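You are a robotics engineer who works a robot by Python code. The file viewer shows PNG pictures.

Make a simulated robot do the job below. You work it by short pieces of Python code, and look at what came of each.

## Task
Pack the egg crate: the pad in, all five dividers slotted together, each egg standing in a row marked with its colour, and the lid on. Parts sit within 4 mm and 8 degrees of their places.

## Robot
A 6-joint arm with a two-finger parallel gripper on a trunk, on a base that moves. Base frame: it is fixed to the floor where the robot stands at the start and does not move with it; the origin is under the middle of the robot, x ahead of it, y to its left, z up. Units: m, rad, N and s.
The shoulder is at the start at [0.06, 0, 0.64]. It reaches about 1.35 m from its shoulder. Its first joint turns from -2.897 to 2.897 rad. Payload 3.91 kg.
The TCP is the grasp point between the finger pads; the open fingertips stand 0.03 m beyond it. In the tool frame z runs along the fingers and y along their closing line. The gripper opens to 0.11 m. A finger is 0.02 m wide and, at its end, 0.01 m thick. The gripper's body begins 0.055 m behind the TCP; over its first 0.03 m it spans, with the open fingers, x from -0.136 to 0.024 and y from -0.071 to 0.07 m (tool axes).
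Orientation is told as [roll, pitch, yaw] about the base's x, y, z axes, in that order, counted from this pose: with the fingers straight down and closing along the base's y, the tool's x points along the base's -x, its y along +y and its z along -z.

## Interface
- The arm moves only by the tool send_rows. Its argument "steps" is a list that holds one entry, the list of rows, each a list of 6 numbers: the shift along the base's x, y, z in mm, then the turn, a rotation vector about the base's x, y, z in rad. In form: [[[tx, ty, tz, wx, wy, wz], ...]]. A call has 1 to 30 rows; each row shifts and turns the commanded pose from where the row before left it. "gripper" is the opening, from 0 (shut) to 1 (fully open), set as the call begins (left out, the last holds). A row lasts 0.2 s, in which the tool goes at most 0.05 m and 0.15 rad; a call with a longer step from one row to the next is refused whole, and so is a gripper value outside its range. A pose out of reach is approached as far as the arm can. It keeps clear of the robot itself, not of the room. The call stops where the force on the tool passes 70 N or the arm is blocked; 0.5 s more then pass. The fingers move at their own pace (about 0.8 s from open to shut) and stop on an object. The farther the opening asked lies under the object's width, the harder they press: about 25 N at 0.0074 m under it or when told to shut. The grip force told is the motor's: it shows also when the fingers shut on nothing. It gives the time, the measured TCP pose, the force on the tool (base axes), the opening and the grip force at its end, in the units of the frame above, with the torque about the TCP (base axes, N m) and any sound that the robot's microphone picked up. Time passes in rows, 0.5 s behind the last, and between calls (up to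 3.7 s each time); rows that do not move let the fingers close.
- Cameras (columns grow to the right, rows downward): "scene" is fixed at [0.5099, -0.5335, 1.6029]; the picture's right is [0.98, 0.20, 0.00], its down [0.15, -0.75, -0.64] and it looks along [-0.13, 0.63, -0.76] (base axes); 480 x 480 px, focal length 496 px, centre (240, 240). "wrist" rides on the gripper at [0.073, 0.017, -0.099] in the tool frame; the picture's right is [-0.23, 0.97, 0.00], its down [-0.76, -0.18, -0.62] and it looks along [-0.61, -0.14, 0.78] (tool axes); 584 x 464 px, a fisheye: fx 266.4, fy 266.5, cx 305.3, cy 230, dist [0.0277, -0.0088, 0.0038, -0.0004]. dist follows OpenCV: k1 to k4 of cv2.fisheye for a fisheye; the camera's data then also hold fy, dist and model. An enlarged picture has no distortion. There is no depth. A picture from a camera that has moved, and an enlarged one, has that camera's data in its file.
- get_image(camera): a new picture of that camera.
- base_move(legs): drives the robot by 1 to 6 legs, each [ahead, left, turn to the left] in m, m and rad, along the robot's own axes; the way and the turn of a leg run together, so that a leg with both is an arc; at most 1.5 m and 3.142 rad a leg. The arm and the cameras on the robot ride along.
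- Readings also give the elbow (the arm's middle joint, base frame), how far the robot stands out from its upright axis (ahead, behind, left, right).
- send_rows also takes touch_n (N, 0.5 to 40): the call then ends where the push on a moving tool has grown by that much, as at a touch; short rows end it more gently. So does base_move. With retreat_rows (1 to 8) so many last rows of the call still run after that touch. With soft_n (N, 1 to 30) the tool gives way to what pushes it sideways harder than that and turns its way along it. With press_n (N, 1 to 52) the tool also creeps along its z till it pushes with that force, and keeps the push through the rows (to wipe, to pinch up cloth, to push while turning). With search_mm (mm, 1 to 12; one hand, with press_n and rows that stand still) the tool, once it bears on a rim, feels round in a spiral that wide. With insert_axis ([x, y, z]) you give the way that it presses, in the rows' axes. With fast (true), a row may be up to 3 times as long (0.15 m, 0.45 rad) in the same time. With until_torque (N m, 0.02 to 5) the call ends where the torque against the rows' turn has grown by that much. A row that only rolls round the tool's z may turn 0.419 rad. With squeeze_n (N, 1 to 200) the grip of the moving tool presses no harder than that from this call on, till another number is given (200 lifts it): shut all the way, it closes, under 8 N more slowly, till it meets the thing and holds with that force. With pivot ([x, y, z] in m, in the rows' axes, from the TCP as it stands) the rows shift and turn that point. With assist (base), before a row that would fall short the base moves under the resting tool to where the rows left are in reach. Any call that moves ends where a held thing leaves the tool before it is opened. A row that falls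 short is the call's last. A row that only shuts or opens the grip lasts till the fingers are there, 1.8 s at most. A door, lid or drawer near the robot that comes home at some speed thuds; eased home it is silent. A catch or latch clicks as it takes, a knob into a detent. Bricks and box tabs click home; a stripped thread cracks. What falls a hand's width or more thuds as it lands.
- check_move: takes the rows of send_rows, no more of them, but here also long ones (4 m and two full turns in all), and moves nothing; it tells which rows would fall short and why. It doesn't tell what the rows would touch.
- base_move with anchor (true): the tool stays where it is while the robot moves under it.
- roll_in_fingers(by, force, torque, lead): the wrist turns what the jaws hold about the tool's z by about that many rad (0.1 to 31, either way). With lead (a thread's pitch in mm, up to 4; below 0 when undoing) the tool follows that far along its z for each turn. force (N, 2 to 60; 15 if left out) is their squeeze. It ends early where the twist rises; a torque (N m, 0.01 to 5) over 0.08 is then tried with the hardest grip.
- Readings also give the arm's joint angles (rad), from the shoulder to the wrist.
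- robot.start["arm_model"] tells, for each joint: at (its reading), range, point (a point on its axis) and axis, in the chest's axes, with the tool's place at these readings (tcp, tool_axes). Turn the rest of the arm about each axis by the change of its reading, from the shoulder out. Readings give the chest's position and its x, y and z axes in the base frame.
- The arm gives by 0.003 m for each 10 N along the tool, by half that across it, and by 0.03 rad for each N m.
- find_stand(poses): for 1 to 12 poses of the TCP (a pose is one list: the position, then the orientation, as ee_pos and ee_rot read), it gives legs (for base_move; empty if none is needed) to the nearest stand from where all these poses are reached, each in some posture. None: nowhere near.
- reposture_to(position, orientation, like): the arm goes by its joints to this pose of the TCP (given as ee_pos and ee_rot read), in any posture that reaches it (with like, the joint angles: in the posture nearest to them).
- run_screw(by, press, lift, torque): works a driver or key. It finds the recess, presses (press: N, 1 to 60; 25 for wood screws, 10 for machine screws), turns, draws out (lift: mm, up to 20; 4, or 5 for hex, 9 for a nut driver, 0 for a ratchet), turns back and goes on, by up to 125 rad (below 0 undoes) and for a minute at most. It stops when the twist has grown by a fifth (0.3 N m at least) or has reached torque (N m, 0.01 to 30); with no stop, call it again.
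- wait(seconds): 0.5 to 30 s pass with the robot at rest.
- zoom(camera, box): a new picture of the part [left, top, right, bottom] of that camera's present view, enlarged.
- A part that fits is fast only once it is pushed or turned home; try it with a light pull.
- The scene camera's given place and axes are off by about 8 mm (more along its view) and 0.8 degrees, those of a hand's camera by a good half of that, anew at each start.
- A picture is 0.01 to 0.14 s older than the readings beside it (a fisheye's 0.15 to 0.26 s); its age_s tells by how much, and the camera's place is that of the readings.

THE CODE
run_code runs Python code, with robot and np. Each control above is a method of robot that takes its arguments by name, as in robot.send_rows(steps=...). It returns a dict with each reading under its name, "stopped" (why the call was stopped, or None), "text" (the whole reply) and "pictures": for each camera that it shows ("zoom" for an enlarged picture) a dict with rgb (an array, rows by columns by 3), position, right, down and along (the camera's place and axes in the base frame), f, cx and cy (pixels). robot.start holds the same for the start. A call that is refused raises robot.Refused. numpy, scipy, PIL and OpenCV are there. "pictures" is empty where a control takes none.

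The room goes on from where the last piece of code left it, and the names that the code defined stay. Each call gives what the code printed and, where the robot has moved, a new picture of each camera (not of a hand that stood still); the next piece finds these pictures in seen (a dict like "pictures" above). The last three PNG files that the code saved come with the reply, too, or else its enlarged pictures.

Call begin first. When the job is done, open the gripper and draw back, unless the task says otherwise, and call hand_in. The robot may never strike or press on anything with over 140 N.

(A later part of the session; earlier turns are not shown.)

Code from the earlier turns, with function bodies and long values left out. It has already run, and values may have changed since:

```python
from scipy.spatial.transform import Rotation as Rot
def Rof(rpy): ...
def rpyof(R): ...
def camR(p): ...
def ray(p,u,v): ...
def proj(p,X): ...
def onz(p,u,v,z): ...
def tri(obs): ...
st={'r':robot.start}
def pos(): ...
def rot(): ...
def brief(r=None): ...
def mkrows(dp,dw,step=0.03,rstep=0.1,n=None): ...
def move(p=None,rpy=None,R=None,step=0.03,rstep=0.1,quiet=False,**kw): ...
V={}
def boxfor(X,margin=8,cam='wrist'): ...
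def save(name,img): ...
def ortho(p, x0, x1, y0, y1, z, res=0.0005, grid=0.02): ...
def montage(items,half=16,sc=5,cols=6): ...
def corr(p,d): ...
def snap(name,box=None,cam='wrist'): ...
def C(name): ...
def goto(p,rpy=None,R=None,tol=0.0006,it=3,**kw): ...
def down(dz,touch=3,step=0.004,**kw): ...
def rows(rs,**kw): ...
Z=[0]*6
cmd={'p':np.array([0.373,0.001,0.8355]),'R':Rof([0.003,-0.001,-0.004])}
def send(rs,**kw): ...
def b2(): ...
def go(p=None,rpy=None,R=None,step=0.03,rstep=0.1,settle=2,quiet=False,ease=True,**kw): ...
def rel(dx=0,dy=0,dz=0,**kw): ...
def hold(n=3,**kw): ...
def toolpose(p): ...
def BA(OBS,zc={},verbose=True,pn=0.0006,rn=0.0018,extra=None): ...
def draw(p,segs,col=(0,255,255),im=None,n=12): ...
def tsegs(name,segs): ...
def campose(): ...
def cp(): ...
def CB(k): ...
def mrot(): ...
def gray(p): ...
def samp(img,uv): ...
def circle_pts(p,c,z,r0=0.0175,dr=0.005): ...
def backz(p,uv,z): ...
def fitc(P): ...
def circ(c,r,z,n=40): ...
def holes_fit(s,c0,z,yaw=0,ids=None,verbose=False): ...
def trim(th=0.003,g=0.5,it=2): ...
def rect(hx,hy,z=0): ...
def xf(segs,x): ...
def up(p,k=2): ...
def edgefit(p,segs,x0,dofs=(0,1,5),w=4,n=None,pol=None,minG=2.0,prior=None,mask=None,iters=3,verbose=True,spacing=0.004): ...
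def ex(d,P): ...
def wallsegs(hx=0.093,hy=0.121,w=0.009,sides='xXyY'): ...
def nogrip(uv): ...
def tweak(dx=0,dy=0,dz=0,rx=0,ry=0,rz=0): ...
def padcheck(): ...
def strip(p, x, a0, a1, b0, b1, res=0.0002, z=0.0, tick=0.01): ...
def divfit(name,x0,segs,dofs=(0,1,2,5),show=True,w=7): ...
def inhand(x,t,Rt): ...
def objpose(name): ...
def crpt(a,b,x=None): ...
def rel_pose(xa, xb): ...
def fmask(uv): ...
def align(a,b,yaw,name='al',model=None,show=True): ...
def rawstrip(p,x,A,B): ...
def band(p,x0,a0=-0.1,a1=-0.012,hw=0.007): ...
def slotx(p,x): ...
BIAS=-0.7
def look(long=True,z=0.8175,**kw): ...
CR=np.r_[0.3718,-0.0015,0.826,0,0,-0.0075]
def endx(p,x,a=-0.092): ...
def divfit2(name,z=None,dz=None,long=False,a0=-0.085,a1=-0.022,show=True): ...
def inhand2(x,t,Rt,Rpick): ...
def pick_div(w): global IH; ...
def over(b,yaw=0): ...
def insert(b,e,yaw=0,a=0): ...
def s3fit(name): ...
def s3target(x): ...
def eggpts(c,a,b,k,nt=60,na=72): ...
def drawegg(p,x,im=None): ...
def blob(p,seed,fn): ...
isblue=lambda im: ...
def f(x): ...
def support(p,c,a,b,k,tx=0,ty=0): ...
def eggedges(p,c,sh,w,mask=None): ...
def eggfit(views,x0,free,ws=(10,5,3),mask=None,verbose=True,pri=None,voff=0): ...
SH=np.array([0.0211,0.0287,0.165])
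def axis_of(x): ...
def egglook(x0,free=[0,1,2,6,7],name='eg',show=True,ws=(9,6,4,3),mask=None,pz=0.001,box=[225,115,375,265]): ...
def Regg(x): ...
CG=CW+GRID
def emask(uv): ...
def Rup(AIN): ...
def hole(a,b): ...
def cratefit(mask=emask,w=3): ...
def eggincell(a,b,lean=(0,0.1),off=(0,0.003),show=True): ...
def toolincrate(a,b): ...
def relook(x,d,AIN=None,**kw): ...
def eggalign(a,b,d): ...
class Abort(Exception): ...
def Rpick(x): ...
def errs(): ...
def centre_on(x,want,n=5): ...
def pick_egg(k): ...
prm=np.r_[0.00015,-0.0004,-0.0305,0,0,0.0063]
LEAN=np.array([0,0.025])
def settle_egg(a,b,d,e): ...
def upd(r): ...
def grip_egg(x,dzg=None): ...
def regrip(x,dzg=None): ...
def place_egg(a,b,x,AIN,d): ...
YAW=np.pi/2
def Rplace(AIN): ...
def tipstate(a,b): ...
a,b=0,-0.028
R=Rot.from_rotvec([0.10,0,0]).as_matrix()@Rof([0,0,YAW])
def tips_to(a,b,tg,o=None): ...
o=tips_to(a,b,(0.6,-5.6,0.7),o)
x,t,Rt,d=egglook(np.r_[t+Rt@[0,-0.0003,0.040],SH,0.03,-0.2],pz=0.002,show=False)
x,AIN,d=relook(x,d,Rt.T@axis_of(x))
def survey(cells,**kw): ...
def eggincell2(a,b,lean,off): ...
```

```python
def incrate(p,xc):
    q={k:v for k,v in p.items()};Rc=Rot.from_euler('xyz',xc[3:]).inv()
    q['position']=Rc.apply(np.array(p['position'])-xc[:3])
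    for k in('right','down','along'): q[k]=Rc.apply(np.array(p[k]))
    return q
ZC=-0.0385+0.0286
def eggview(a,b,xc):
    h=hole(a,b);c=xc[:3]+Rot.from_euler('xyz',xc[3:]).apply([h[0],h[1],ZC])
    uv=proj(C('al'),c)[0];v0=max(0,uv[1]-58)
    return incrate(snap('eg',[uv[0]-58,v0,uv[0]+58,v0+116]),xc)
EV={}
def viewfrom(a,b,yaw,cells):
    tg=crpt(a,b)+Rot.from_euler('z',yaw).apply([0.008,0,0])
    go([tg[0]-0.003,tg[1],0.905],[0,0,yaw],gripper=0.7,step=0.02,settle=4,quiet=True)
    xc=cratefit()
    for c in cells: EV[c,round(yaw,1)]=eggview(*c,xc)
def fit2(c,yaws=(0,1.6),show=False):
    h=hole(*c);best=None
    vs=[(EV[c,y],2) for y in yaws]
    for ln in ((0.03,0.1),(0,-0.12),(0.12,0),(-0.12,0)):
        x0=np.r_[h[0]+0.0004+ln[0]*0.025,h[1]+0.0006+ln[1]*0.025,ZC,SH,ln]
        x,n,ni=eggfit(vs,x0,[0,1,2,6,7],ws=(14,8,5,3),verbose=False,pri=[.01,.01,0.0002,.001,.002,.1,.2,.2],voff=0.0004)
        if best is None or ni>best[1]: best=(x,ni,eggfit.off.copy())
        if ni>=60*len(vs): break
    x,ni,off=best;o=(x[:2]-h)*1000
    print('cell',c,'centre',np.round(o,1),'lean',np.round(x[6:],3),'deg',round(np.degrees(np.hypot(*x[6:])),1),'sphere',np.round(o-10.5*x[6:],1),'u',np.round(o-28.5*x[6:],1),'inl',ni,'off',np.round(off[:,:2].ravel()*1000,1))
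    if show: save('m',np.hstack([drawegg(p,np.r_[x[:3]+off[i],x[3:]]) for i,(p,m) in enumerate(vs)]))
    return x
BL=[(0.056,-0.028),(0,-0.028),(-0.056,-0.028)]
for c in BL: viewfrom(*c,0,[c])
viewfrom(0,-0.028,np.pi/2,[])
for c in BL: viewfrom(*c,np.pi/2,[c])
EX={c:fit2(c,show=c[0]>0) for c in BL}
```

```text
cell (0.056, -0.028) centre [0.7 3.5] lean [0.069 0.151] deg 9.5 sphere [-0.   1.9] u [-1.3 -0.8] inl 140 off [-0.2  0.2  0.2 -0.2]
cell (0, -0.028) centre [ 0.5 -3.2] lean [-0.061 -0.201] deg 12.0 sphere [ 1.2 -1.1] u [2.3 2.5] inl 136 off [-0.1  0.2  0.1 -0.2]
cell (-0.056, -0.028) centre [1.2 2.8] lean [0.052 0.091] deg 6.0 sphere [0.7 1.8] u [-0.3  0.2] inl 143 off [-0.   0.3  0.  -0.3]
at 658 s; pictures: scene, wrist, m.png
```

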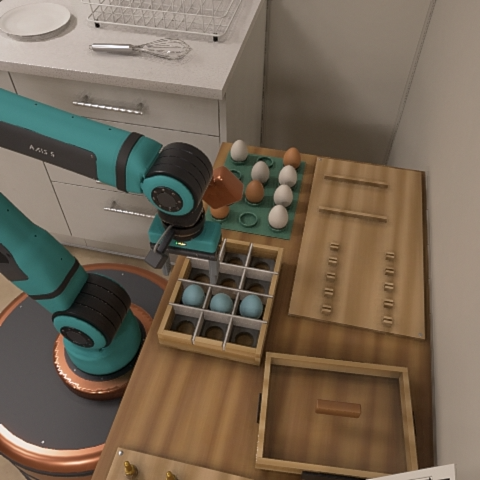

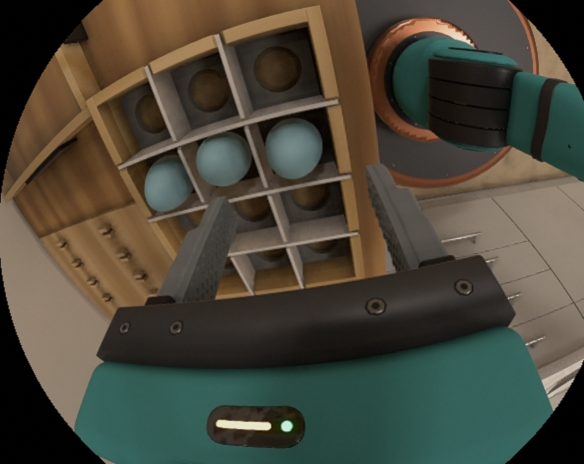

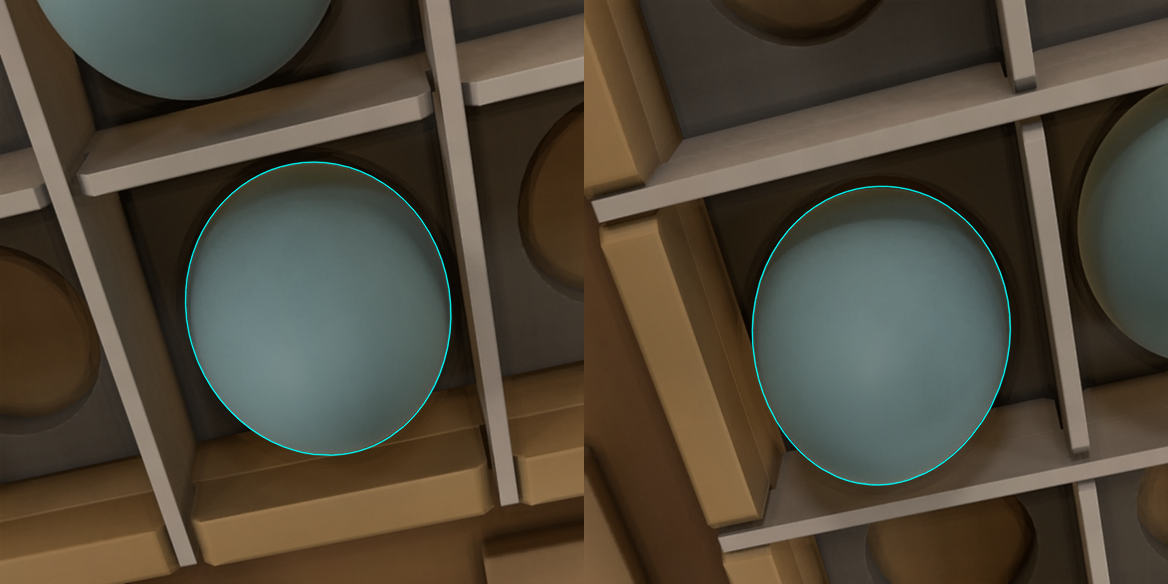

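```python
def toolc():
    xc=cratefit();t,Rt=toolpose(V['al']);Rc=Rot.from_euler('xyz',xc[3:])
    return Rc.inv().apply(t-xc[:3]),Rc.inv().as_matrix()@Rt
def Rlean(l): return Rot.from_rotvec([-l[1],l[0],0]).as_matrix()
def fix(c,x,tl=(0,0.025),toff=(0.3,1.3)):
    a,b=c;h=np.array(hole(a,b));ln=x[6:].copy();dl=np.array(tl)-ln
    yaw=np.arctan2(dl[1],dl[0]);yaw=(yaw+np.pi/2)%np.pi-np.pi/2
    R=Rlean(-dl/2)@Rof([0,0,yaw]);dip=np.linalg.norm(dl)/2*10
    zt=-0.5+0.5+dip;o=(x[:2]-h)*1000+ln*(zt-ZC*1000)
    tg=crpt(*(h+o/1000))+[-0.003,0,0.032]-R[:,2]*0.03
    go([tg[0],tg[1],0.905],R=R,gripper=0.395,step=0.02,settle=0,quiet=True)
    go(tg,step=0.008,settle=3,quiet=True)
    tips_to(a,b,(o[0],o[1],zt))
    send([Z]*6,gripper=0.0,squeeze_n=7);hold(3)
    t0,R0_=toolc()
    # egg pose at the grip: rolled sideways to the fingers' middle
    tip=t0+R0_@[0,BIAS/1000*0.6,0.03];yv=R0_[:2,1]
    lat=(tip[:2]-(x[:2]+ln*(tip[2]-ZC)))@yv;roll=lat/(tip[2]+0.0385)*yv
    ln2=ln+roll;cen=np.r_[x[:2]+roll*0.0285,ZC];print('side roll',np.round(roll,3))
    dR=Rlean(tl)@Rlean(ln2).T;cen1=np.r_[h+np.array(toff)/1000,ZC+0.0003]
    t1=cen1+dR@(t0-cen);R1=dR@R0_
    go(cmd['p']+(t1-t0),R=dR@cmd['R'],step=0.0015,rstep=0.02,settle=3,touch_n=3,ease=False)
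    for i in range(6):
        t,Rt=toolc();din=R0_.T@(cen-t0);e=(t+Rt@din-cen1)*1000;er=Rot.from_matrix(Rt@R1.T).as_rotvec();print('   err',np.round(e,1),np.round(er,3))
        if np.abs(e[:2]).max()<0.45: break
        tweak(dx=-e[0]*0.5,dy=-e[1]*0.5,dz=np.clip(-e[2]*0.3,-0.3,0.3))
    hold(3)
    send([Z]*4,gripper=(st['r']['grip_width']+0.008)/0.11)
    rel(dz=28,step=0.005,quiet=True,settle=0)
    go([cmd['p'][0],cmd['p'][1],0.905],step=0.01,quiet=True,settle=0)
    viewfrom(a,b,0,[c]);return fit2(c,(0,),show=True)
EX[BL[1]]=fix(BL[1],EX[BL[1]])
```

```text
tips off hole [-0.9 -6.8 32.1] (z above rim)
tips off hole [-0.8 -6.8 32.3] (z above rim)
tips off hole [ 0.6 -6.  10.5] (z above rim)
tips off hole [ 0.1 -4.4  2.4] (z above rim)
tips off hole [-0.2 -5.5  0.7] (z above rim)
t 670.3 cmd [ 0.3683 -0.0368  0.8568] err [ 2.7 -1.9 -0. ] rot [-0.005, -0.116, 1.305] F [0.21, -0.09, 2.66] T [0.01, 0.0, -0.04] w 0.0331 ff 5.5  
side roll [ 0.007 -0.002]
t 671.8 cmd [ 0.3686 -0.0343  0.8569] err [ 2.4 -0.4  1.8] rot [-0.012, -0.051, 1.304] F [0.5, -0.6, 3.2] T [-0.01, 0.0, -0.01] w 0.0327 ff 4.5 STOP stopped in row 5: the force on the tool changed by as much as was asked; the commanded pose now lies on the row's line, as far along as the tool got 
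   err [-0.2 -3.8  0.2] [ 0.159 -0.044 -0.   ]
   err [ 0.  -2.4  0.3] [ 0.148 -0.04  -0.001]
   err [ 0.2 -0.6  0.5] [ 0.147 -0.041 -0.001]
   err [ 0.4 -0.4  0.6] [ 0.151 -0.04  -0.001]
t 675.2 cmd [ 0.3686 -0.0309  0.8566] err [ 3.7 -0.2  1.9] rot [-0.007, -0.04, 1.301] F [-0.45, -0.35, 5.82] T [0.02, 0.02, 0.0] w 0.0327 ff 4.9  
cell (0, -0.028) centre [ 1.8 -1.9] lean [ 0.035 -0.239] deg 13.8 sphere [1.4 0.6] u [0.8 4.9] inl 72 off [-0. -0.]
at 684 s; pictures: scene, wrist, m.png
```

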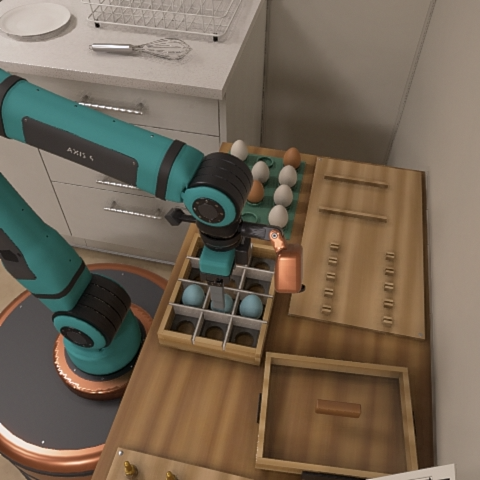

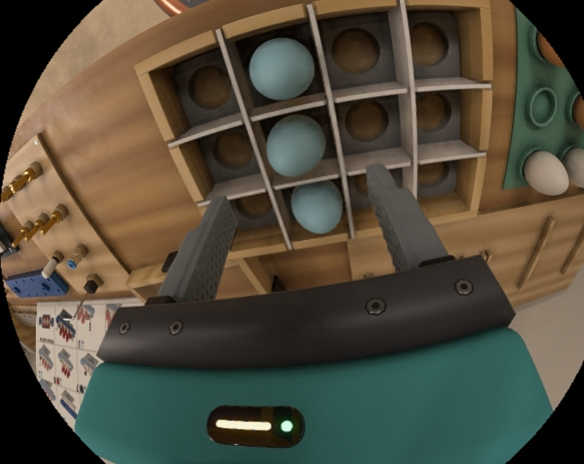

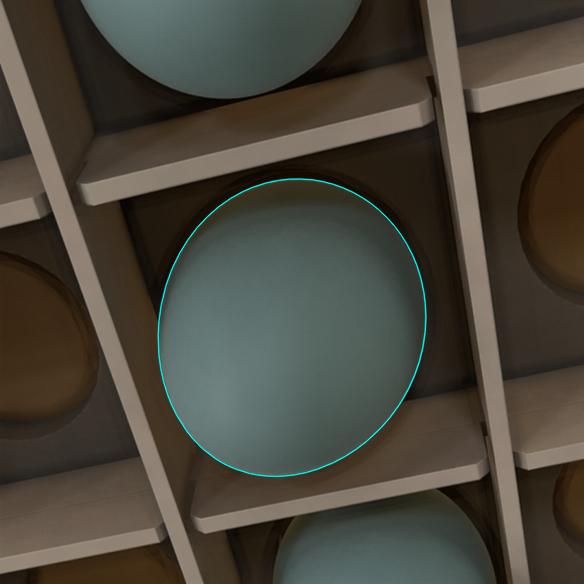

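```python
def padfit(ps=([0.42,-0.03,0.96],[0.42,0.03,0.96],[0.43,0.0,0.92]),full=()):
    global prm
    H=sum([circ((a,b),0.018,0,24) for a in(-0.056,0,0.056) for b in(-0.084,-0.028,0.028,0.084) if (a,b) not in full],[])
    res=[]
    for p in ps:
        go(p,[0,0,0],step=0.015,settle=3,quiet=True)
        xc=cratefit();s=C('al')
        xp=edgefit(s,H,np.r_[xc[:3]+Rot.from_euler('xyz',xc[3:]).apply(prm[:3]),xc[3:5],xc[5]+prm[5]],dofs=range(6),w=4,iters=4,mask=emask,prior=[0.003,0.003,0.001,0.003,0.003,0.005],verbose=False)
        print(xc,rel_pose(xp,xc));res.append(rel_pose(xp,xc))
    save('m2',draw(up(s),xf(CG,xc)+xf(H,xp)))
    prm=np.mean(res,0);prm[3:5]=0
padfit(full=BL)
for c in BL: viewfrom(*c,0,[c]);EX[c]=fit2(c,(0,))
```

```text
[ 0.371  -0.0011  0.8265  0.0056  0.0038 -0.0091] [ 0.0001 -0.0004 -0.0308 -0.0006 -0.0003  0.0067]
[ 0.3722 -0.0014  0.8244  0.0062  0.0033 -0.01  ] [ 0.0001 -0.0003 -0.0309 -0.0025 -0.0021  0.0071]
[ 0.373  -0.0019  0.8249  0.0044  0.0008 -0.0096] [ 0.0001 -0.0003 -0.0306 -0.001  -0.      0.0067]
cell (0.056, -0.028) centre [0.5 3.8] lean [0.071 0.157] deg 9.9 sphere [-0.2  2.1] u [-1.5 -0.7] inl 70 off [-0.  0.]
cell (0, -0.028) centre [ 1.8 -2. ] lean [ 0.034 -0.24 ] deg 13.9 sphere [1.5 0.5] u [0.9 4.9] inl 72 off [-0. -0.]
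cell (-0.056, -0.028) centre [1.2 3.1] lean [0.05  0.094] deg 6.1 sphere [0.7 2.1] u [-0.2  0.5] inl 72 off [ 0. -0.]
at 697 s; pictures: scene, wrist, m2.png
```

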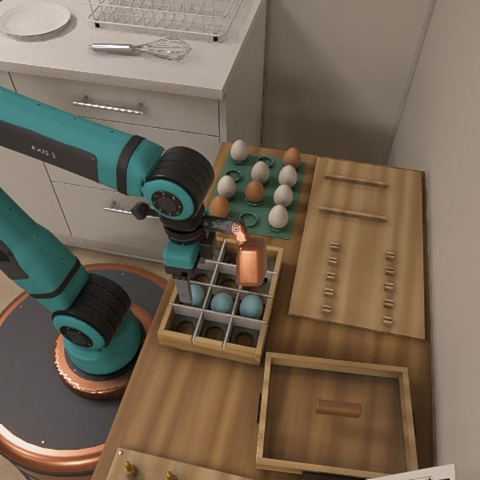

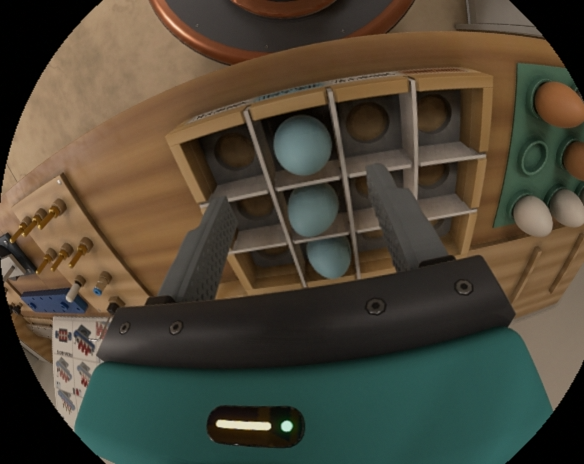

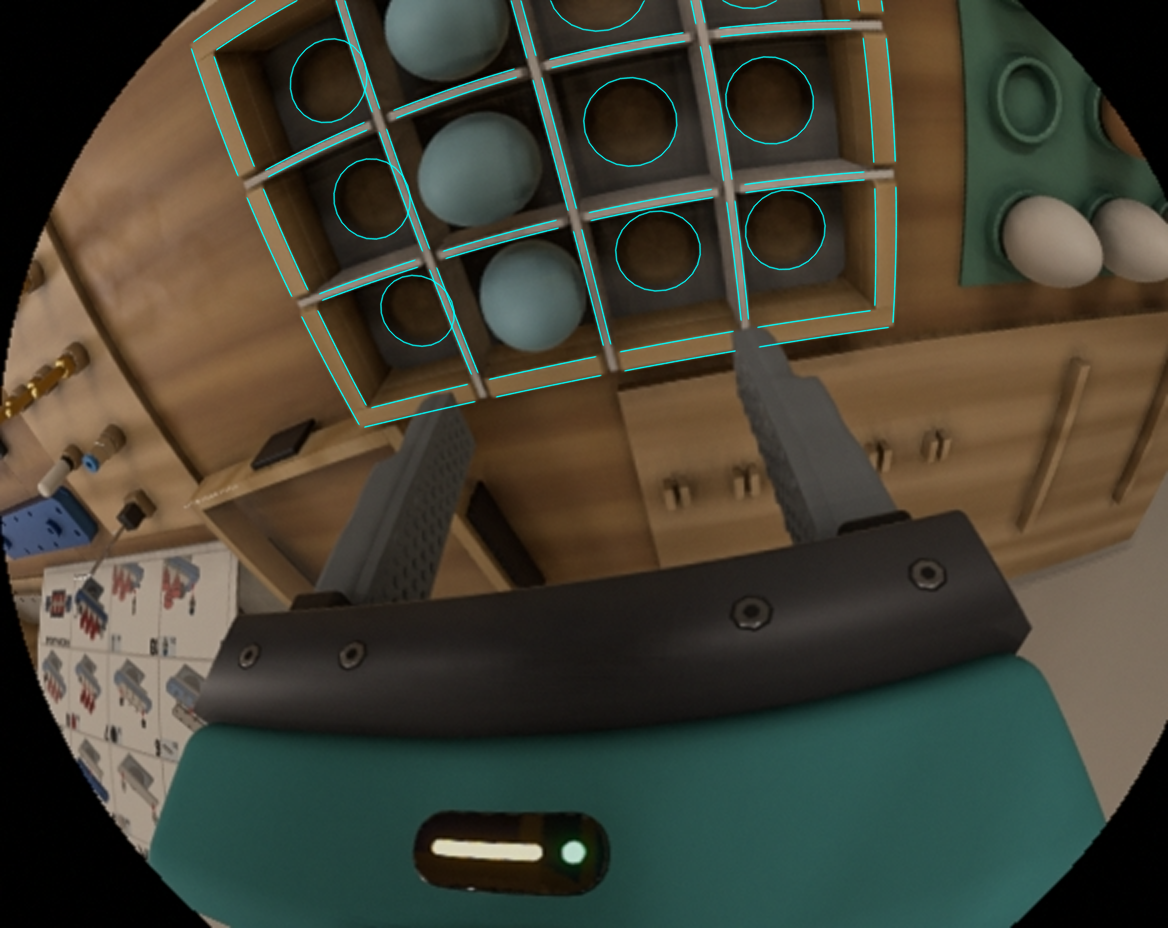

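```python
def fz(): return (st['r'].get('mean force') or st['r']['contact_force'])[2]
def fix(c,x,tl=(0,0.025),toff=(0.3,1.3)):
    a,b=c;h=np.array(hole(a,b));ln=x[6:].copy();dl=np.array(tl)-ln
    yaw=np.arctan2(dl[1],dl[0]);yaw=(yaw+np.pi/2-0.3)%np.pi-np.pi/2+0.3
    R=Rlean(-dl/2)@Rof([0,0,yaw]);dip=np.linalg.norm(dl)/2*10
    zt=dip;o=(x[:2]-h)*1000+ln*(zt-ZC*1000)
    tg=crpt(*(h+o/1000))+[-0.003,0,0.032]-R[:,2]*0.03
    go([tg[0],tg[1],0.905],R=R,gripper=0.395,step=0.02,settle=0,quiet=True)
    go(tg,step=0.008,settle=3,quiet=True)
    tips_to(a,b,(o[0],o[1],zt))
    send([Z]*6,gripper=0.0,squeeze_n=7);hold(3)
    t0,R0_=toolc()
    tip=t0+R0_@[0,BIAS/1000*0.6,0.03];yv=R0_[:2,1]
    lat=(tip[:2]-(x[:2]+ln*(tip[2]-ZC)))@yv;roll=lat/(tip[2]+0.0385)*yv
    ln2=ln+roll;cen=np.r_[x[:2]+roll*0.0285,ZC];print('side roll',np.round(roll,3))
    din=R0_.T@(cen-t0);w=Rot.from_matrix(Rlean(tl)@Rlean(ln2).T).as_rotvec();cenf=np.r_[h+np.array(toff)/1000,ZC+0.0006]
    t,Rt=t0,R0_
    for f in (0.25,0.5,0.75,1,1,1,1,1,1,1):
        R1=Rot.from_rotvec(w*f).as_matrix()@R0_;cen1=cen+(cenf-cen)*f
        e=(t+Rt@din-cen1)*1000;er=Rot.from_matrix(Rt@R1.T).as_rotvec()
        print('   f',f,'err',np.round(e,1),np.round(er,3),'Fz',fz(),'w',st['r']['grip_width'])
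        if f==1 and np.abs(e[:2]).max()<0.45 and np.abs(er).max()<0.012: break
        if np.abs(er).max()<0.012: R1=Rt
        dp=(cen1-R1@din)-t
        if np.abs(er).max()<0.012: dp*=0.5
        if fz()>2.0: dp[2]+=0.0004
        elif np.abs(er).max()<0.012: dp[2]=0
        r=go(cmd['p']+dp,R=R1@Rt.T@cmd['R'],step=0.0015,rstep=0.02,settle=3,touch_n=7,ease=False,quiet=True)
        if r['stopped']: print('STOP');break
        t,Rt=toolc()
    hold(3)
    send([Z]*4,gripper=(st['r']['grip_width']+0.008)/0.11)
    rel(dz=28,step=0.005,quiet=True,settle=0)
    go([cmd['p'][0],cmd['p'][1],0.905],step=0.01,quiet=True,settle=0)
    viewfrom(a,b,0,[c]);return fit2(c,(0,),show=True)
EX[BL[1]]=fix(BL[1],EX[BL[1]])
```

```text
tips off hole [ 1.6 -5.3 31.6] (z above rim)
tips off hole [ 1.6 -5.3 31.6] (z above rim)
tips off hole [ 2.  -4.3 10.2] (z above rim)
tips off hole [ 2.1 -4.8  2.4] (z above rim)
tips off hole [ 1.8 -4.9  1.6] (z above rim)
t 711.3 cmd [ 0.3726 -0.0379  0.8573] err [0.7 0.7 0.5] rot [-0.005, -0.156, 1.697] F [0.2, 0.45, 2.43] T [-0.02, 0.03, 0.03] w 0.0322 ff 6.1  
side roll [-0.022 -0.003]
   f 0.25 err [ 0.2 -0.8 -0.1] [ 0.067  0.003 -0.   ] Fz 2.43 w 0.0322
   f 0.5 err [ 0.9 -0.4  0.4] [ 0.068 -0.002 -0.001] Fz 0.06 w 0.0318
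   f 0.75 err [ 0.7 -0.7  0.6] [ 0.064  0.005 -0.002] Fz 3.46 w 0.0312
   f 1 err [ 0.2 -0.6  0.8] [0.068 0.001 0.006] Fz 5.25 w 0.0308
   f 1 err [-0.3 -0.7  1. ] [-0.004  0.001 -0.003] Fz 7.36 w 0.0309
   f 1 err [-0.4 -0.5  1. ] [-0.005 -0.003 -0.002] Fz 7.97 w 0.0309
   f 1 err [-0.2 -0.2  1.1] [-0.005  0.001 -0.002] Fz 7.56 w 0.0309
t 720.4 cmd [ 0.3706 -0.0237  0.857 ] err [2.1 1.1 1.7] rot [0.019, 0.115, 1.696] F [-1.02, -2.31, 7.8] T [-0.09, 0.02, -0.01] w 0.0309 ff 5.5  
cell (0, -0.028) centre [-3.3 -0.1] lean [-0.194 -0.219] deg 16.8 sphere [-1.3  2.3] u [2.2 6.2] inl 62 off [ 0. -0.]
at 729 s; pictures: scene, wrist, m.png
```

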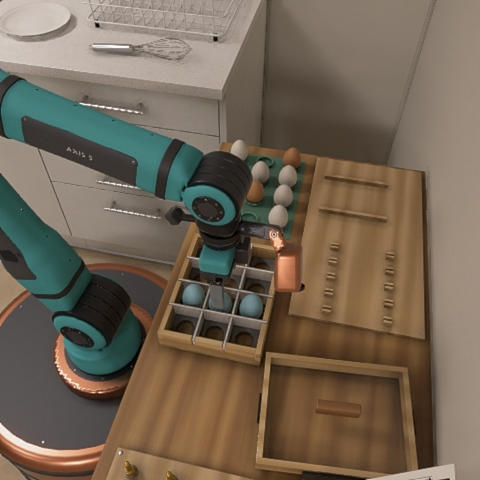

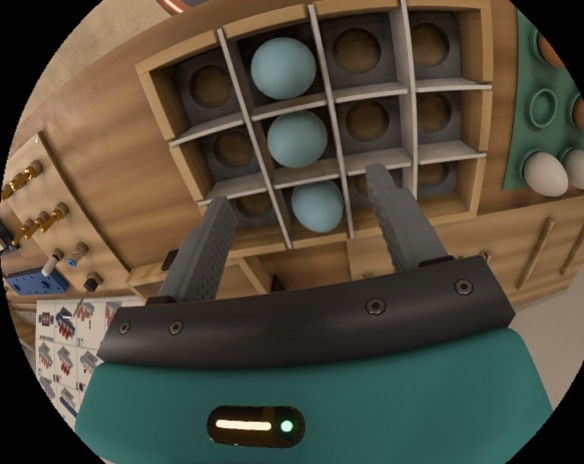

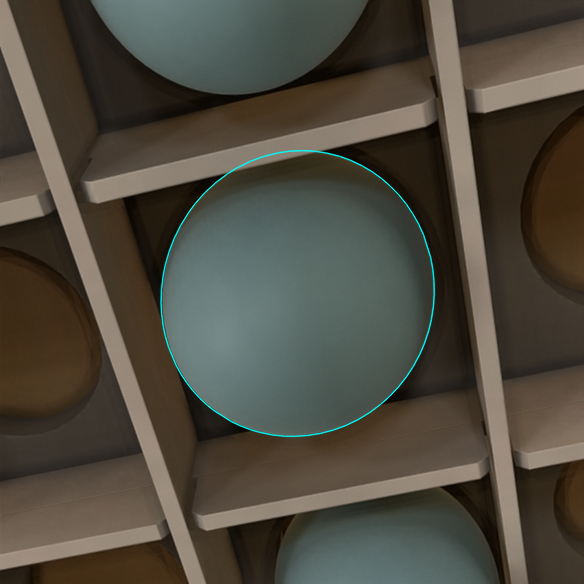

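```python
RC0=np.array([0.1,0.35])
def vstate(c,m):
    t,Rt=toolc();h=np.array(hole(*c));tip=t+Rt@[0,BIAS/1000*0.6,0.03]
    o=(tip[:2]-h)*1000-RC0;n=np.array([-m[1],m[0]])
    return np.array([o@m,o@n,tip[2]*1000])
def vmove(c,m,tg,s=None,g=1.0,step=0.0015,touch=2.5):
    s=vstate(c,m) if s is None else s
    e=(np.array(tg)-s)*g;n=np.array([-m[1],m[0]]);w=Rot.from_euler('z',CR[5]).apply(np.r_[e[0]*m+e[1]*n,e[2]])
    r=rel(*w,step=step,touch_n=touch,ease=False,quiet=True,settle=3);s=vstate(c,m)
    print('   V at',np.round(s,1),'F',st['r'].get('mean force') or st['r']['contact_force'],'STOP' if r['stopped'] else '');return s
def vsee(c,x0,show=True):
    xc=cratefit();EV[c,'v']=eggview(*c,xc)
    x,n,ni=eggfit([(EV[c,'v'],2)],x0,[0,1,2,6,7],ws=(14,8,5,3),verbose=False,pri=[.01,.01,0.0002,.001,.002,.1,.2,.2])
    print('   egg centre',np.round((x[:2]-hole(*c))*1000,1),'lean',np.round(x[6:],3),'inl',ni)
    if show: save('m',drawegg(EV[c,'v'],x))
    return x
def vstart(c,x,m):
    yaw=np.arctan2(-m[1],-m[0]);n=np.array([-m[1],m[0]]);h=np.array(hole(*c))
    o=(x[:2]-h)*1000-RC0+x[6:]*10.5
    st0=np.array([o@m-32.5,o@n*0.7,1.0])
    tg=crpt(*(h+(RC0+st0[0]*m+st0[1]*n)/1000))
    go([cmd['p'][0],cmd['p'][1],0.91],quiet=True,step=0.01,settle=0)
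    if abs(yaw-rpyof(cmd['R'])[2])>2.5: go(rpy=[0,0,(yaw+rpyof(cmd['R'])[2])/2],quiet=True,settle=0)
    go([tg[0]-0.003,tg[1],0.905],[0,0,yaw],gripper=0.185,step=0.02,settle=2,quiet=True);trim(th=0.006)
    go([tg[0]-0.003,tg[1],0.885],step=0.008,settle=3,quiet=True)
    s=vstate(c,m);s=vmove(c,m,[st0[0],st0[1],24],s,g=0.85,step=0.004)
    s=vmove(c,m,[st0[0],st0[1],6],s,step=0.003)
    s=vmove(c,m,st0,s,g=0.9)
    return s
c=BL[1];x=EX[c];m=-x[6:]/np.linalg.norm(x[6:]);print(m)
s=vstart(c,x,m)
x=vsee(c,x)
```

```text
[0.6632 0.7485]
trim 2 [0.0002 0.0048 0.0029]
   V at [-38.8   0.6  25.2] F [0.13, 0.3, -0.08] 
   V at [-37.6   2.    5.6] F [0.05, -0.49, -0.02] 
   V at [-38.4   1.2   2.2] F [0.05, -0.31, -0.18] 
   egg centre [-2.5 -0.1] lean [-0.161 -0.207] inl 72
at 743 s; pictures: scene, wrist, m.png
```

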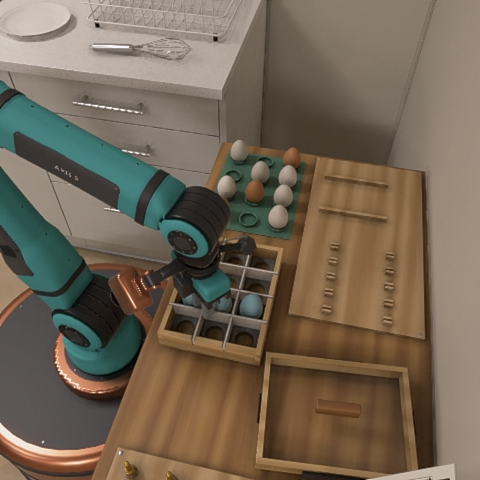

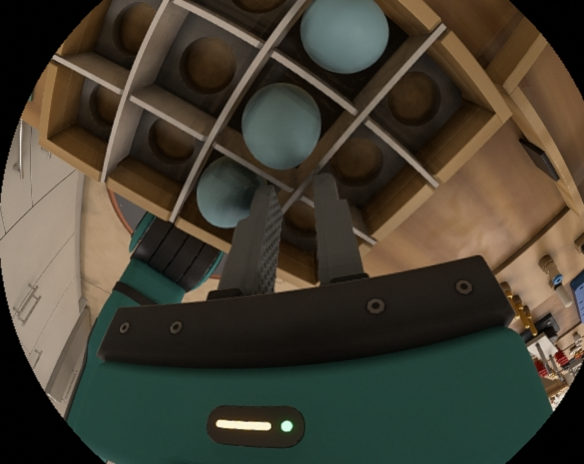

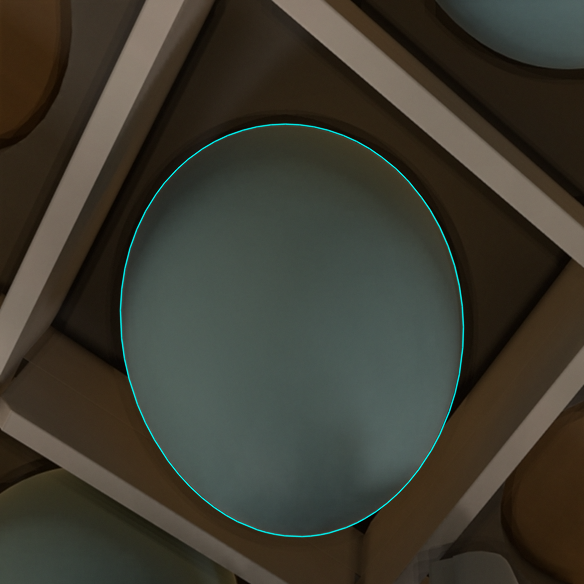

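```python
for tg in ([-33,1,1.5],[-29.5,0.6,1.8],[-26.5,0.2,2.5],[-24,0,3.7],[-22,0,4.7]):
    s=vmove(c,m,tg,s,g=0.9)
    x=vsee(c,x)
    if st['r']['stopped'] or x[6:]@m>0.02: break
```

```text
V at [-33.5   2.1   0.7] F [0.15, -0.2, 0.33] 
   egg centre [-2.4 -0. ] lean [-0.159 -0.202] inl 72
   V at [-29.4   1.2   2.9] F [0.44, 0.14, 0.04] 
   egg centre [-2.4  0. ] lean [-0.158 -0.2  ] inl 72
   V at [-28.    0.1   1.9] F [0.23, -0.19, 0.1] 
   egg centre [-2.4  0. ] lean [-0.157 -0.2  ] inl 72
   V at [-24.3  -0.1   3.7] F [-0.19, -0.08, -0.04] 
   egg centre [-1.   0.1] lean [-0.11  -0.195] inl 70
   V at [-20.9  -0.5   4.4] F [-0.08, -0.02, 0.64] 
   egg centre [0.9 1.6] lean [-0.049 -0.147] inl 65
at 750 s; pictures: scene, wrist, m.png
```

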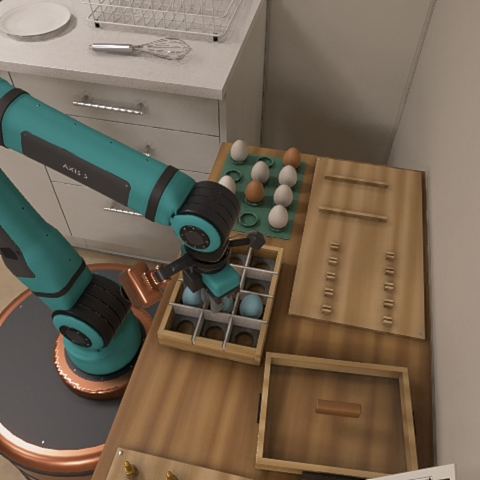

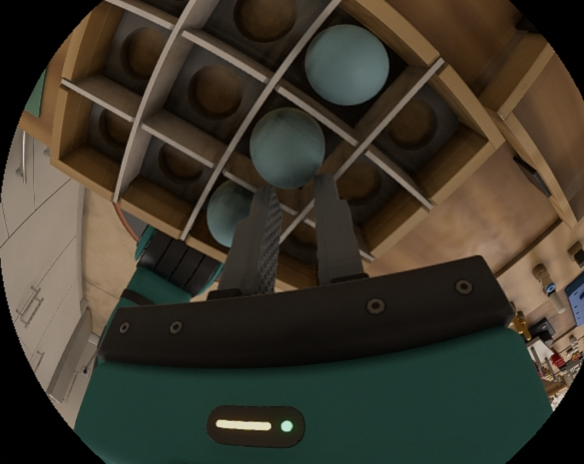

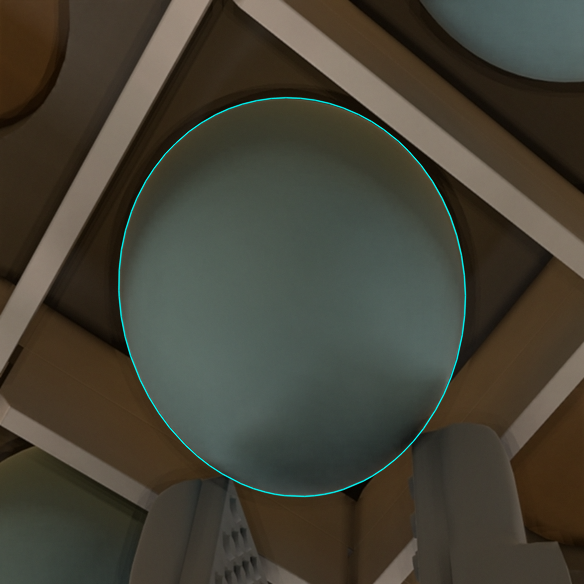

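```python
tg=np.array([-20.9,-0.5,4.4])
for i in range(6):
    tg=tg+[1.1,0.35,0.8]
    s=vmove(c,m,tg,s,g=0.8,step=0.001)
    x=vsee(c,x)
    if st['r']['stopped'] or x[6:]@m>0.03: break
```

```text
V at [-19.8   1.    4.7] F [0.1, -0.88, 0.9] 
   egg centre [0.7 3.1] lean [-0.051 -0.132] inl 69
   V at [-19.1   0.1   6.7] F [0.12, 0.51, 0.33] 
   egg centre [0.8 2.5] lean [-0.046 -0.156] inl 66
   V at [-18.    0.1   6.6] F [-0.03, -0.06, -0.08] 
   egg centre [1.4 3.1] lean [-0.029 -0.13 ] inl 66
   V at [-17.6   0.2   7.2] F [-0.47, -0.65, 1.21] STOP
   egg centre [1.6 3. ] lean [-0.022 -0.105] inl 66
at 755 s; pictures: scene, wrist, m.png
```

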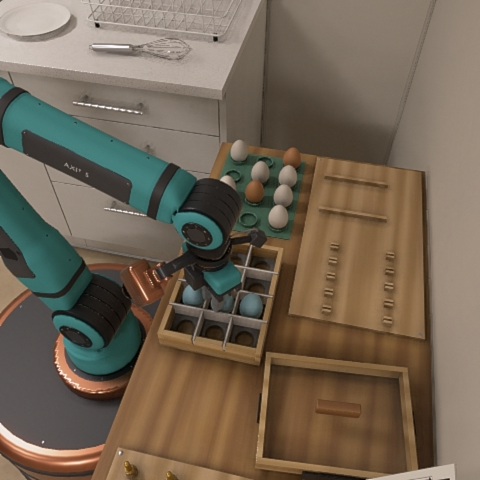

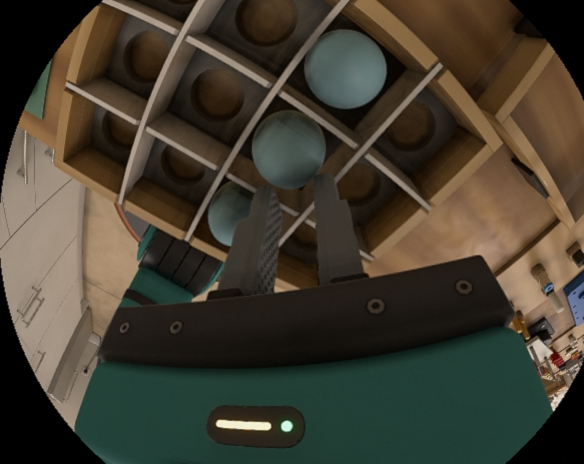

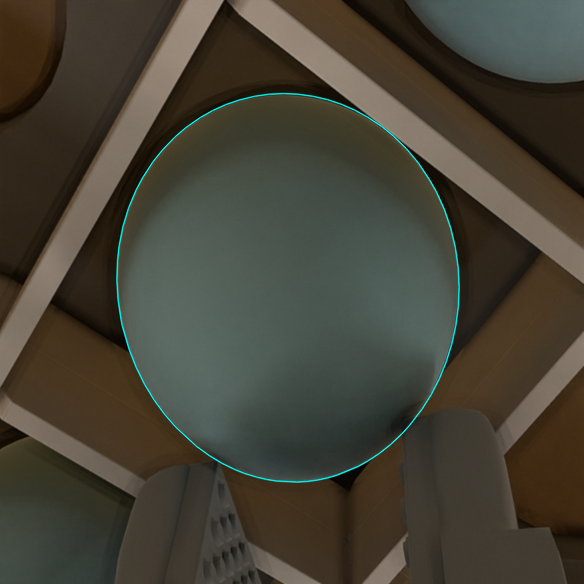

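```python
rel(dx=-m[0]*9,dy=-m[1]*9,dz=0,step=0.0007,ease=False,quiet=True)
rel(dx=-m[0]*6,dy=-m[1]*6,dz=25,step=0.004,quiet=True)
go([cmd['p'][0]+0.02,cmd['p'][1],0.92],quiet=True,step=0.01)
go([0.40,-0.03,0.94],[0,0,0],quiet=True,gripper=0.7)
padfit(full=BL)
for c in BL: viewfrom(*c,0,[c]);EX[c]=fit2(c,(0,))
```

```text
[ 0.3708  0.0002  0.8259  0.0024  0.0048 -0.0096] [ 0.0002  0.001  -0.0306  0.0012 -0.0003  0.0072]
[ 0.3725 -0.0014  0.826   0.0048  0.0037 -0.0089] [ 0.0002  0.0011 -0.0308 -0.0011 -0.0015  0.0068]
[ 0.3717 -0.0011  0.8258 -0.0007 -0.0002 -0.0103] [ 0.      0.001  -0.0303  0.0021  0.0001  0.0073]
cell (0.056, -0.028) centre [-0.3  4.5] lean [0.043 0.267] deg 15.5 sphere [-0.8  1.7] u [-1.5 -3.1] inl 65 off [-0.  0.]
cell (0, -0.028) centre [-0.3 -1.3] lean [-0.081 -0.213] deg 13.0 sphere [0.5 1. ] u [2.  4.8] inl 72 off [-0.  0.]
cell (-0.056, -0.028) centre [0.7 4.4] lean [0.035 0.212] deg 12.3 sphere [0.3 2.2] u [-0.3 -1.6] inl 71 off [-0.  0.]
at 779 s; pictures: scene, wrist, m2.png
```

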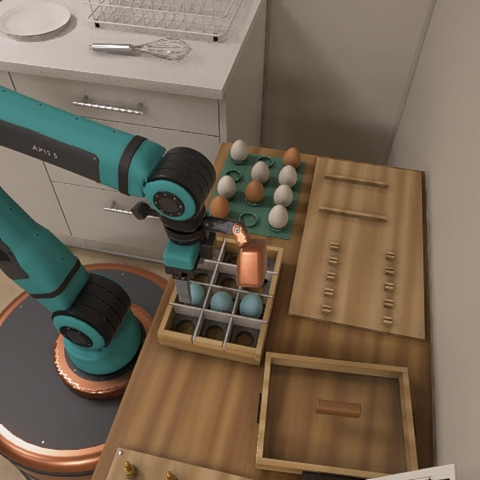

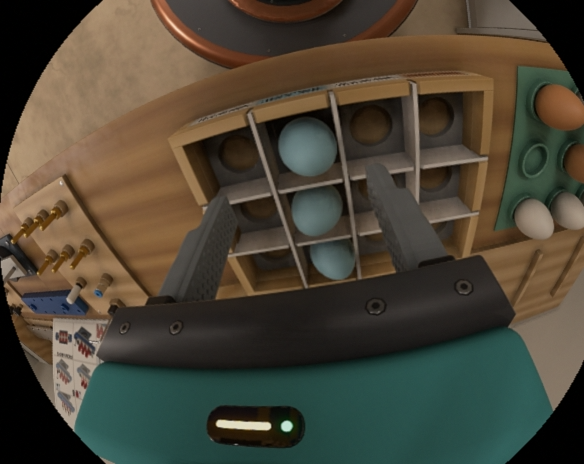

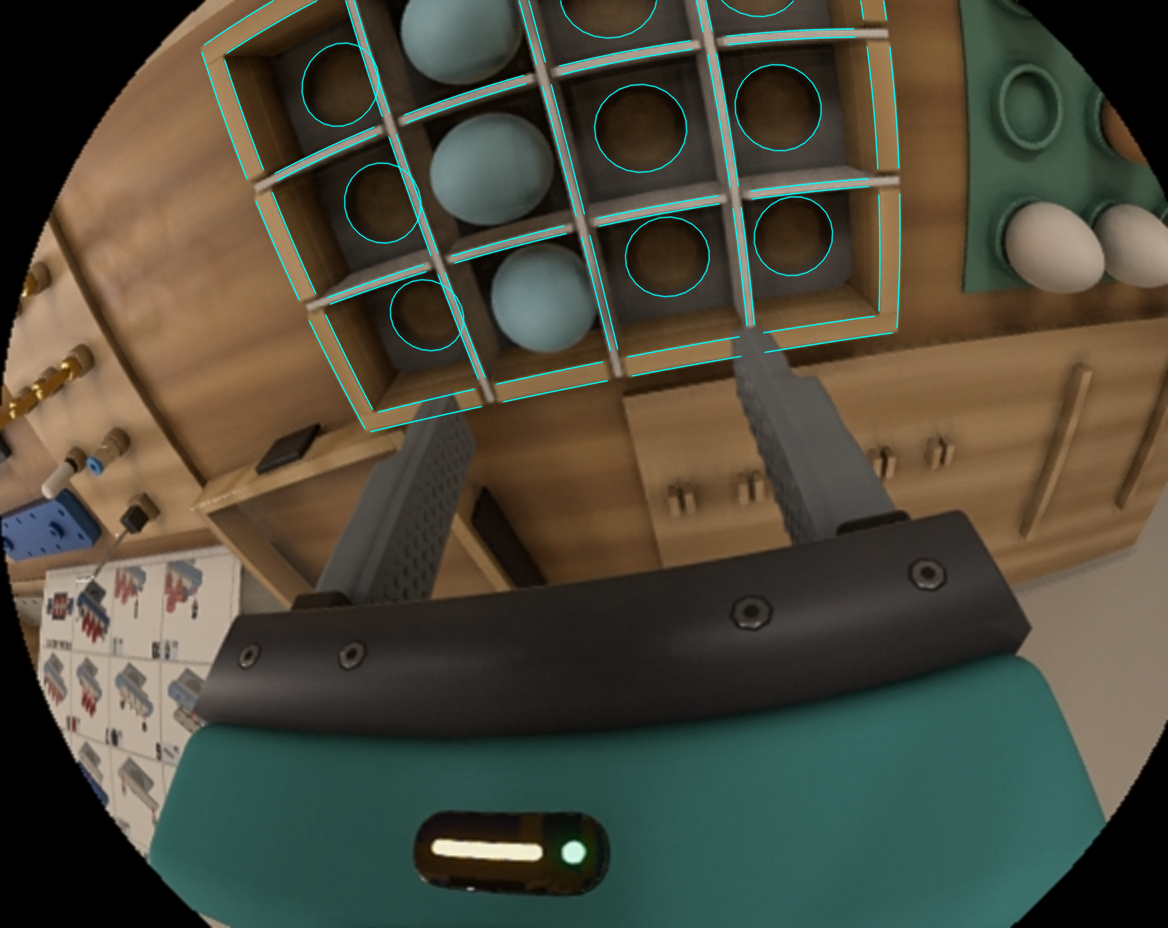

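```python
c=(0,0.028);tg=crpt(*c)
go([tg[0]-0.003,tg[1],0.905],[0,0,np.pi/4-0.01],gripper=0.36,step=0.02,settle=2,quiet=True)
go([tg[0]-0.003,tg[1],0.885],step=0.008,settle=3,quiet=True)
h=np.array(hole(*c));cc=(np.array([0,0.02835])-h)*1000
o=tips_to(*c,(cc[0],cc[1],1.5))
r=rel(dz=-8,step=0.001,touch_n=1.5,ease=False);o=tipstate(*c)
z=robot.zoom(camera='wrist',box=[220,130,380,290])
rel(dz=25,step=0.005)
```

```text
tips off hole [-2.  -3.4 29.7] (z above rim)
tips off hole [ 0.1 -1.3 30.2] (z above rim)
tips off hole [ 0.6 -1.   9.7] (z above rim)
tips off hole [-0.7 -0.9  2.9] (z above rim)
tips off hole [-0.1 -1.   2. ] (z above rim)
tips off hole [-0.1 -0.2  0.6] (z above rim)
t 791.3 cmd [0.3708 0.0295 0.8558] err [ 1.  -2.1  0. ] rot [-0.004, -0.001, 0.775] F [-0.3, -0.7, -1.0] T [0.0, 0.02, 0.03] w 0.0398 ff 0.0 STOP stopped in row 3: the force on the tool changed by as much as was asked; the commanded pose now lies on the row's line, as far along as the tool got 
tips off hole [-0.5 -0.9 -0.3] (z above rim)
t 793.4 cmd [0.3708 0.0295 0.8808] err [-0.6 -2.5  1.4] rot [-0.004, -0.001, 0.775] F [-0.09, -0.08, -0.21] T [0.01, 0.02, 0.03] w 0.0398 ff 0.0
at 793 s; pictures: scene, wrist, 995_zoom.png
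```

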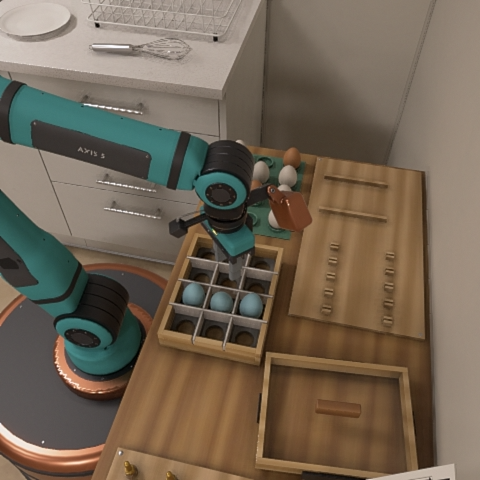

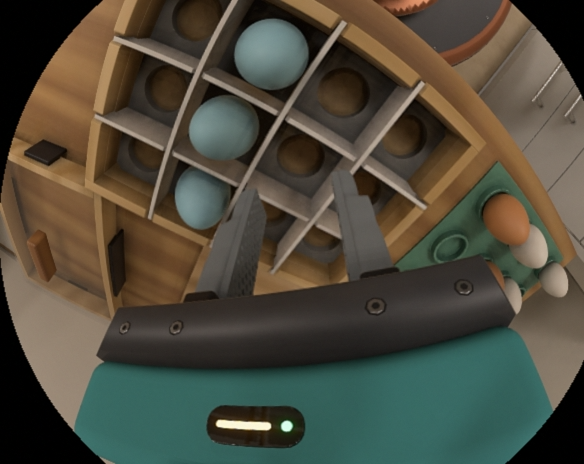

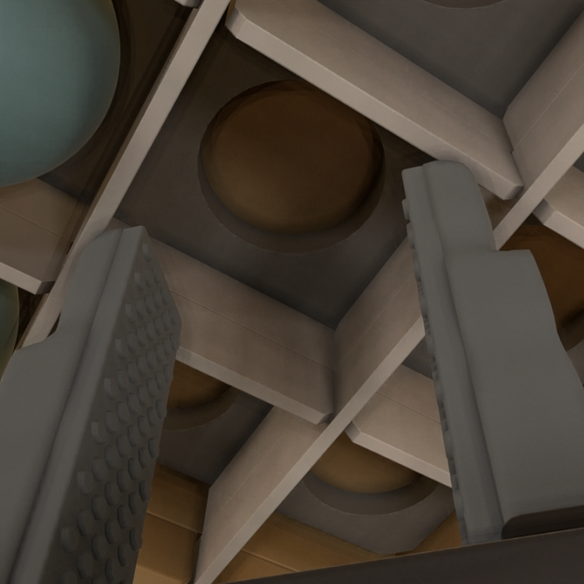

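```python
def padnow(full):
    H=sum([circ((a,b),0.018,0,24) for a in(-0.056,0,0.056) for b in(-0.084,-0.028,0.028,0.084) if (a,b) not in full],[])
    xc=cratefit(mask=fmask);s=C('al')
    xp=edgefit(s,H,np.r_[xc[:3]+Rot.from_euler('xyz',xc[3:]).apply(prm[:3]),xc[3:5],xc[5]+prm[5]],dofs=(0,1,5),w=4,iters=4,mask=fmask,prior=[0.003,0.003,0.001,0.003,0.003,0.005],verbose=False)
    r=rel_pose(xp,xc);return r,xc,xp,H
go([tg[0]-0.003,tg[1]+0.002,0.885],[0,0,-0.01],gripper=0.0,settle=3,squeeze_n=7,quiet=True)
o=tipstate(*c)
rel(dx=-o[0]*0.8,dy=-o[1]*0.8,dz=-20,step=0.005,quiet=True);o=tipstate(*c)
rel(dx=-o[0]*0.6,dy=-o[1]*0.6,dz=-27-o[2],step=0.004,touch_n=2,ease=False);o=tipstate(*c)
rel(dx=-o[0]*0.6,dy=-o[1]*0.6,dz=-36.3-o[2],step=0.002,touch_n=2,ease=False);o=tipstate(*c)
r0,xc,xp,H=padnow(BL);print(r0)
save('m',draw(up(C('al')),xf(CG,xc)+xf(H,xp)))
```

```text
tips off hole [-1.8 -1.2 29.9] (z above rim)
tips off hole [ 0.4 -1.4 10.1] (z above rim)
t 800.6 cmd [0.3702 0.0303 0.8279] err [ 0.9 -1.4  0.8] rot [-0.004, -0.003, -0.004] F [0.52, -0.41, -0.15] T [0.02, 0.0, 0.02] w 0.0 ff 19.3  
tips off hole [  0.7   0.5 -28.2] (z above rim)
t 802.2 cmd [0.3697 0.03   0.8198] err [ 1.7 -1.2  0.8] rot [-0.004, -0.003, -0.004] F [0.14, 0.17, 0.12] T [0.03, 0.03, -0.01] w 0.0 ff 19.0  
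tips off hole [ -0.4  -0.4 -35.6] (z above rim)
[ 0.      0.0011 -0.0306 -0.      0.      0.0058]
at 802 s; pictures: scene, wrist, m.png
```

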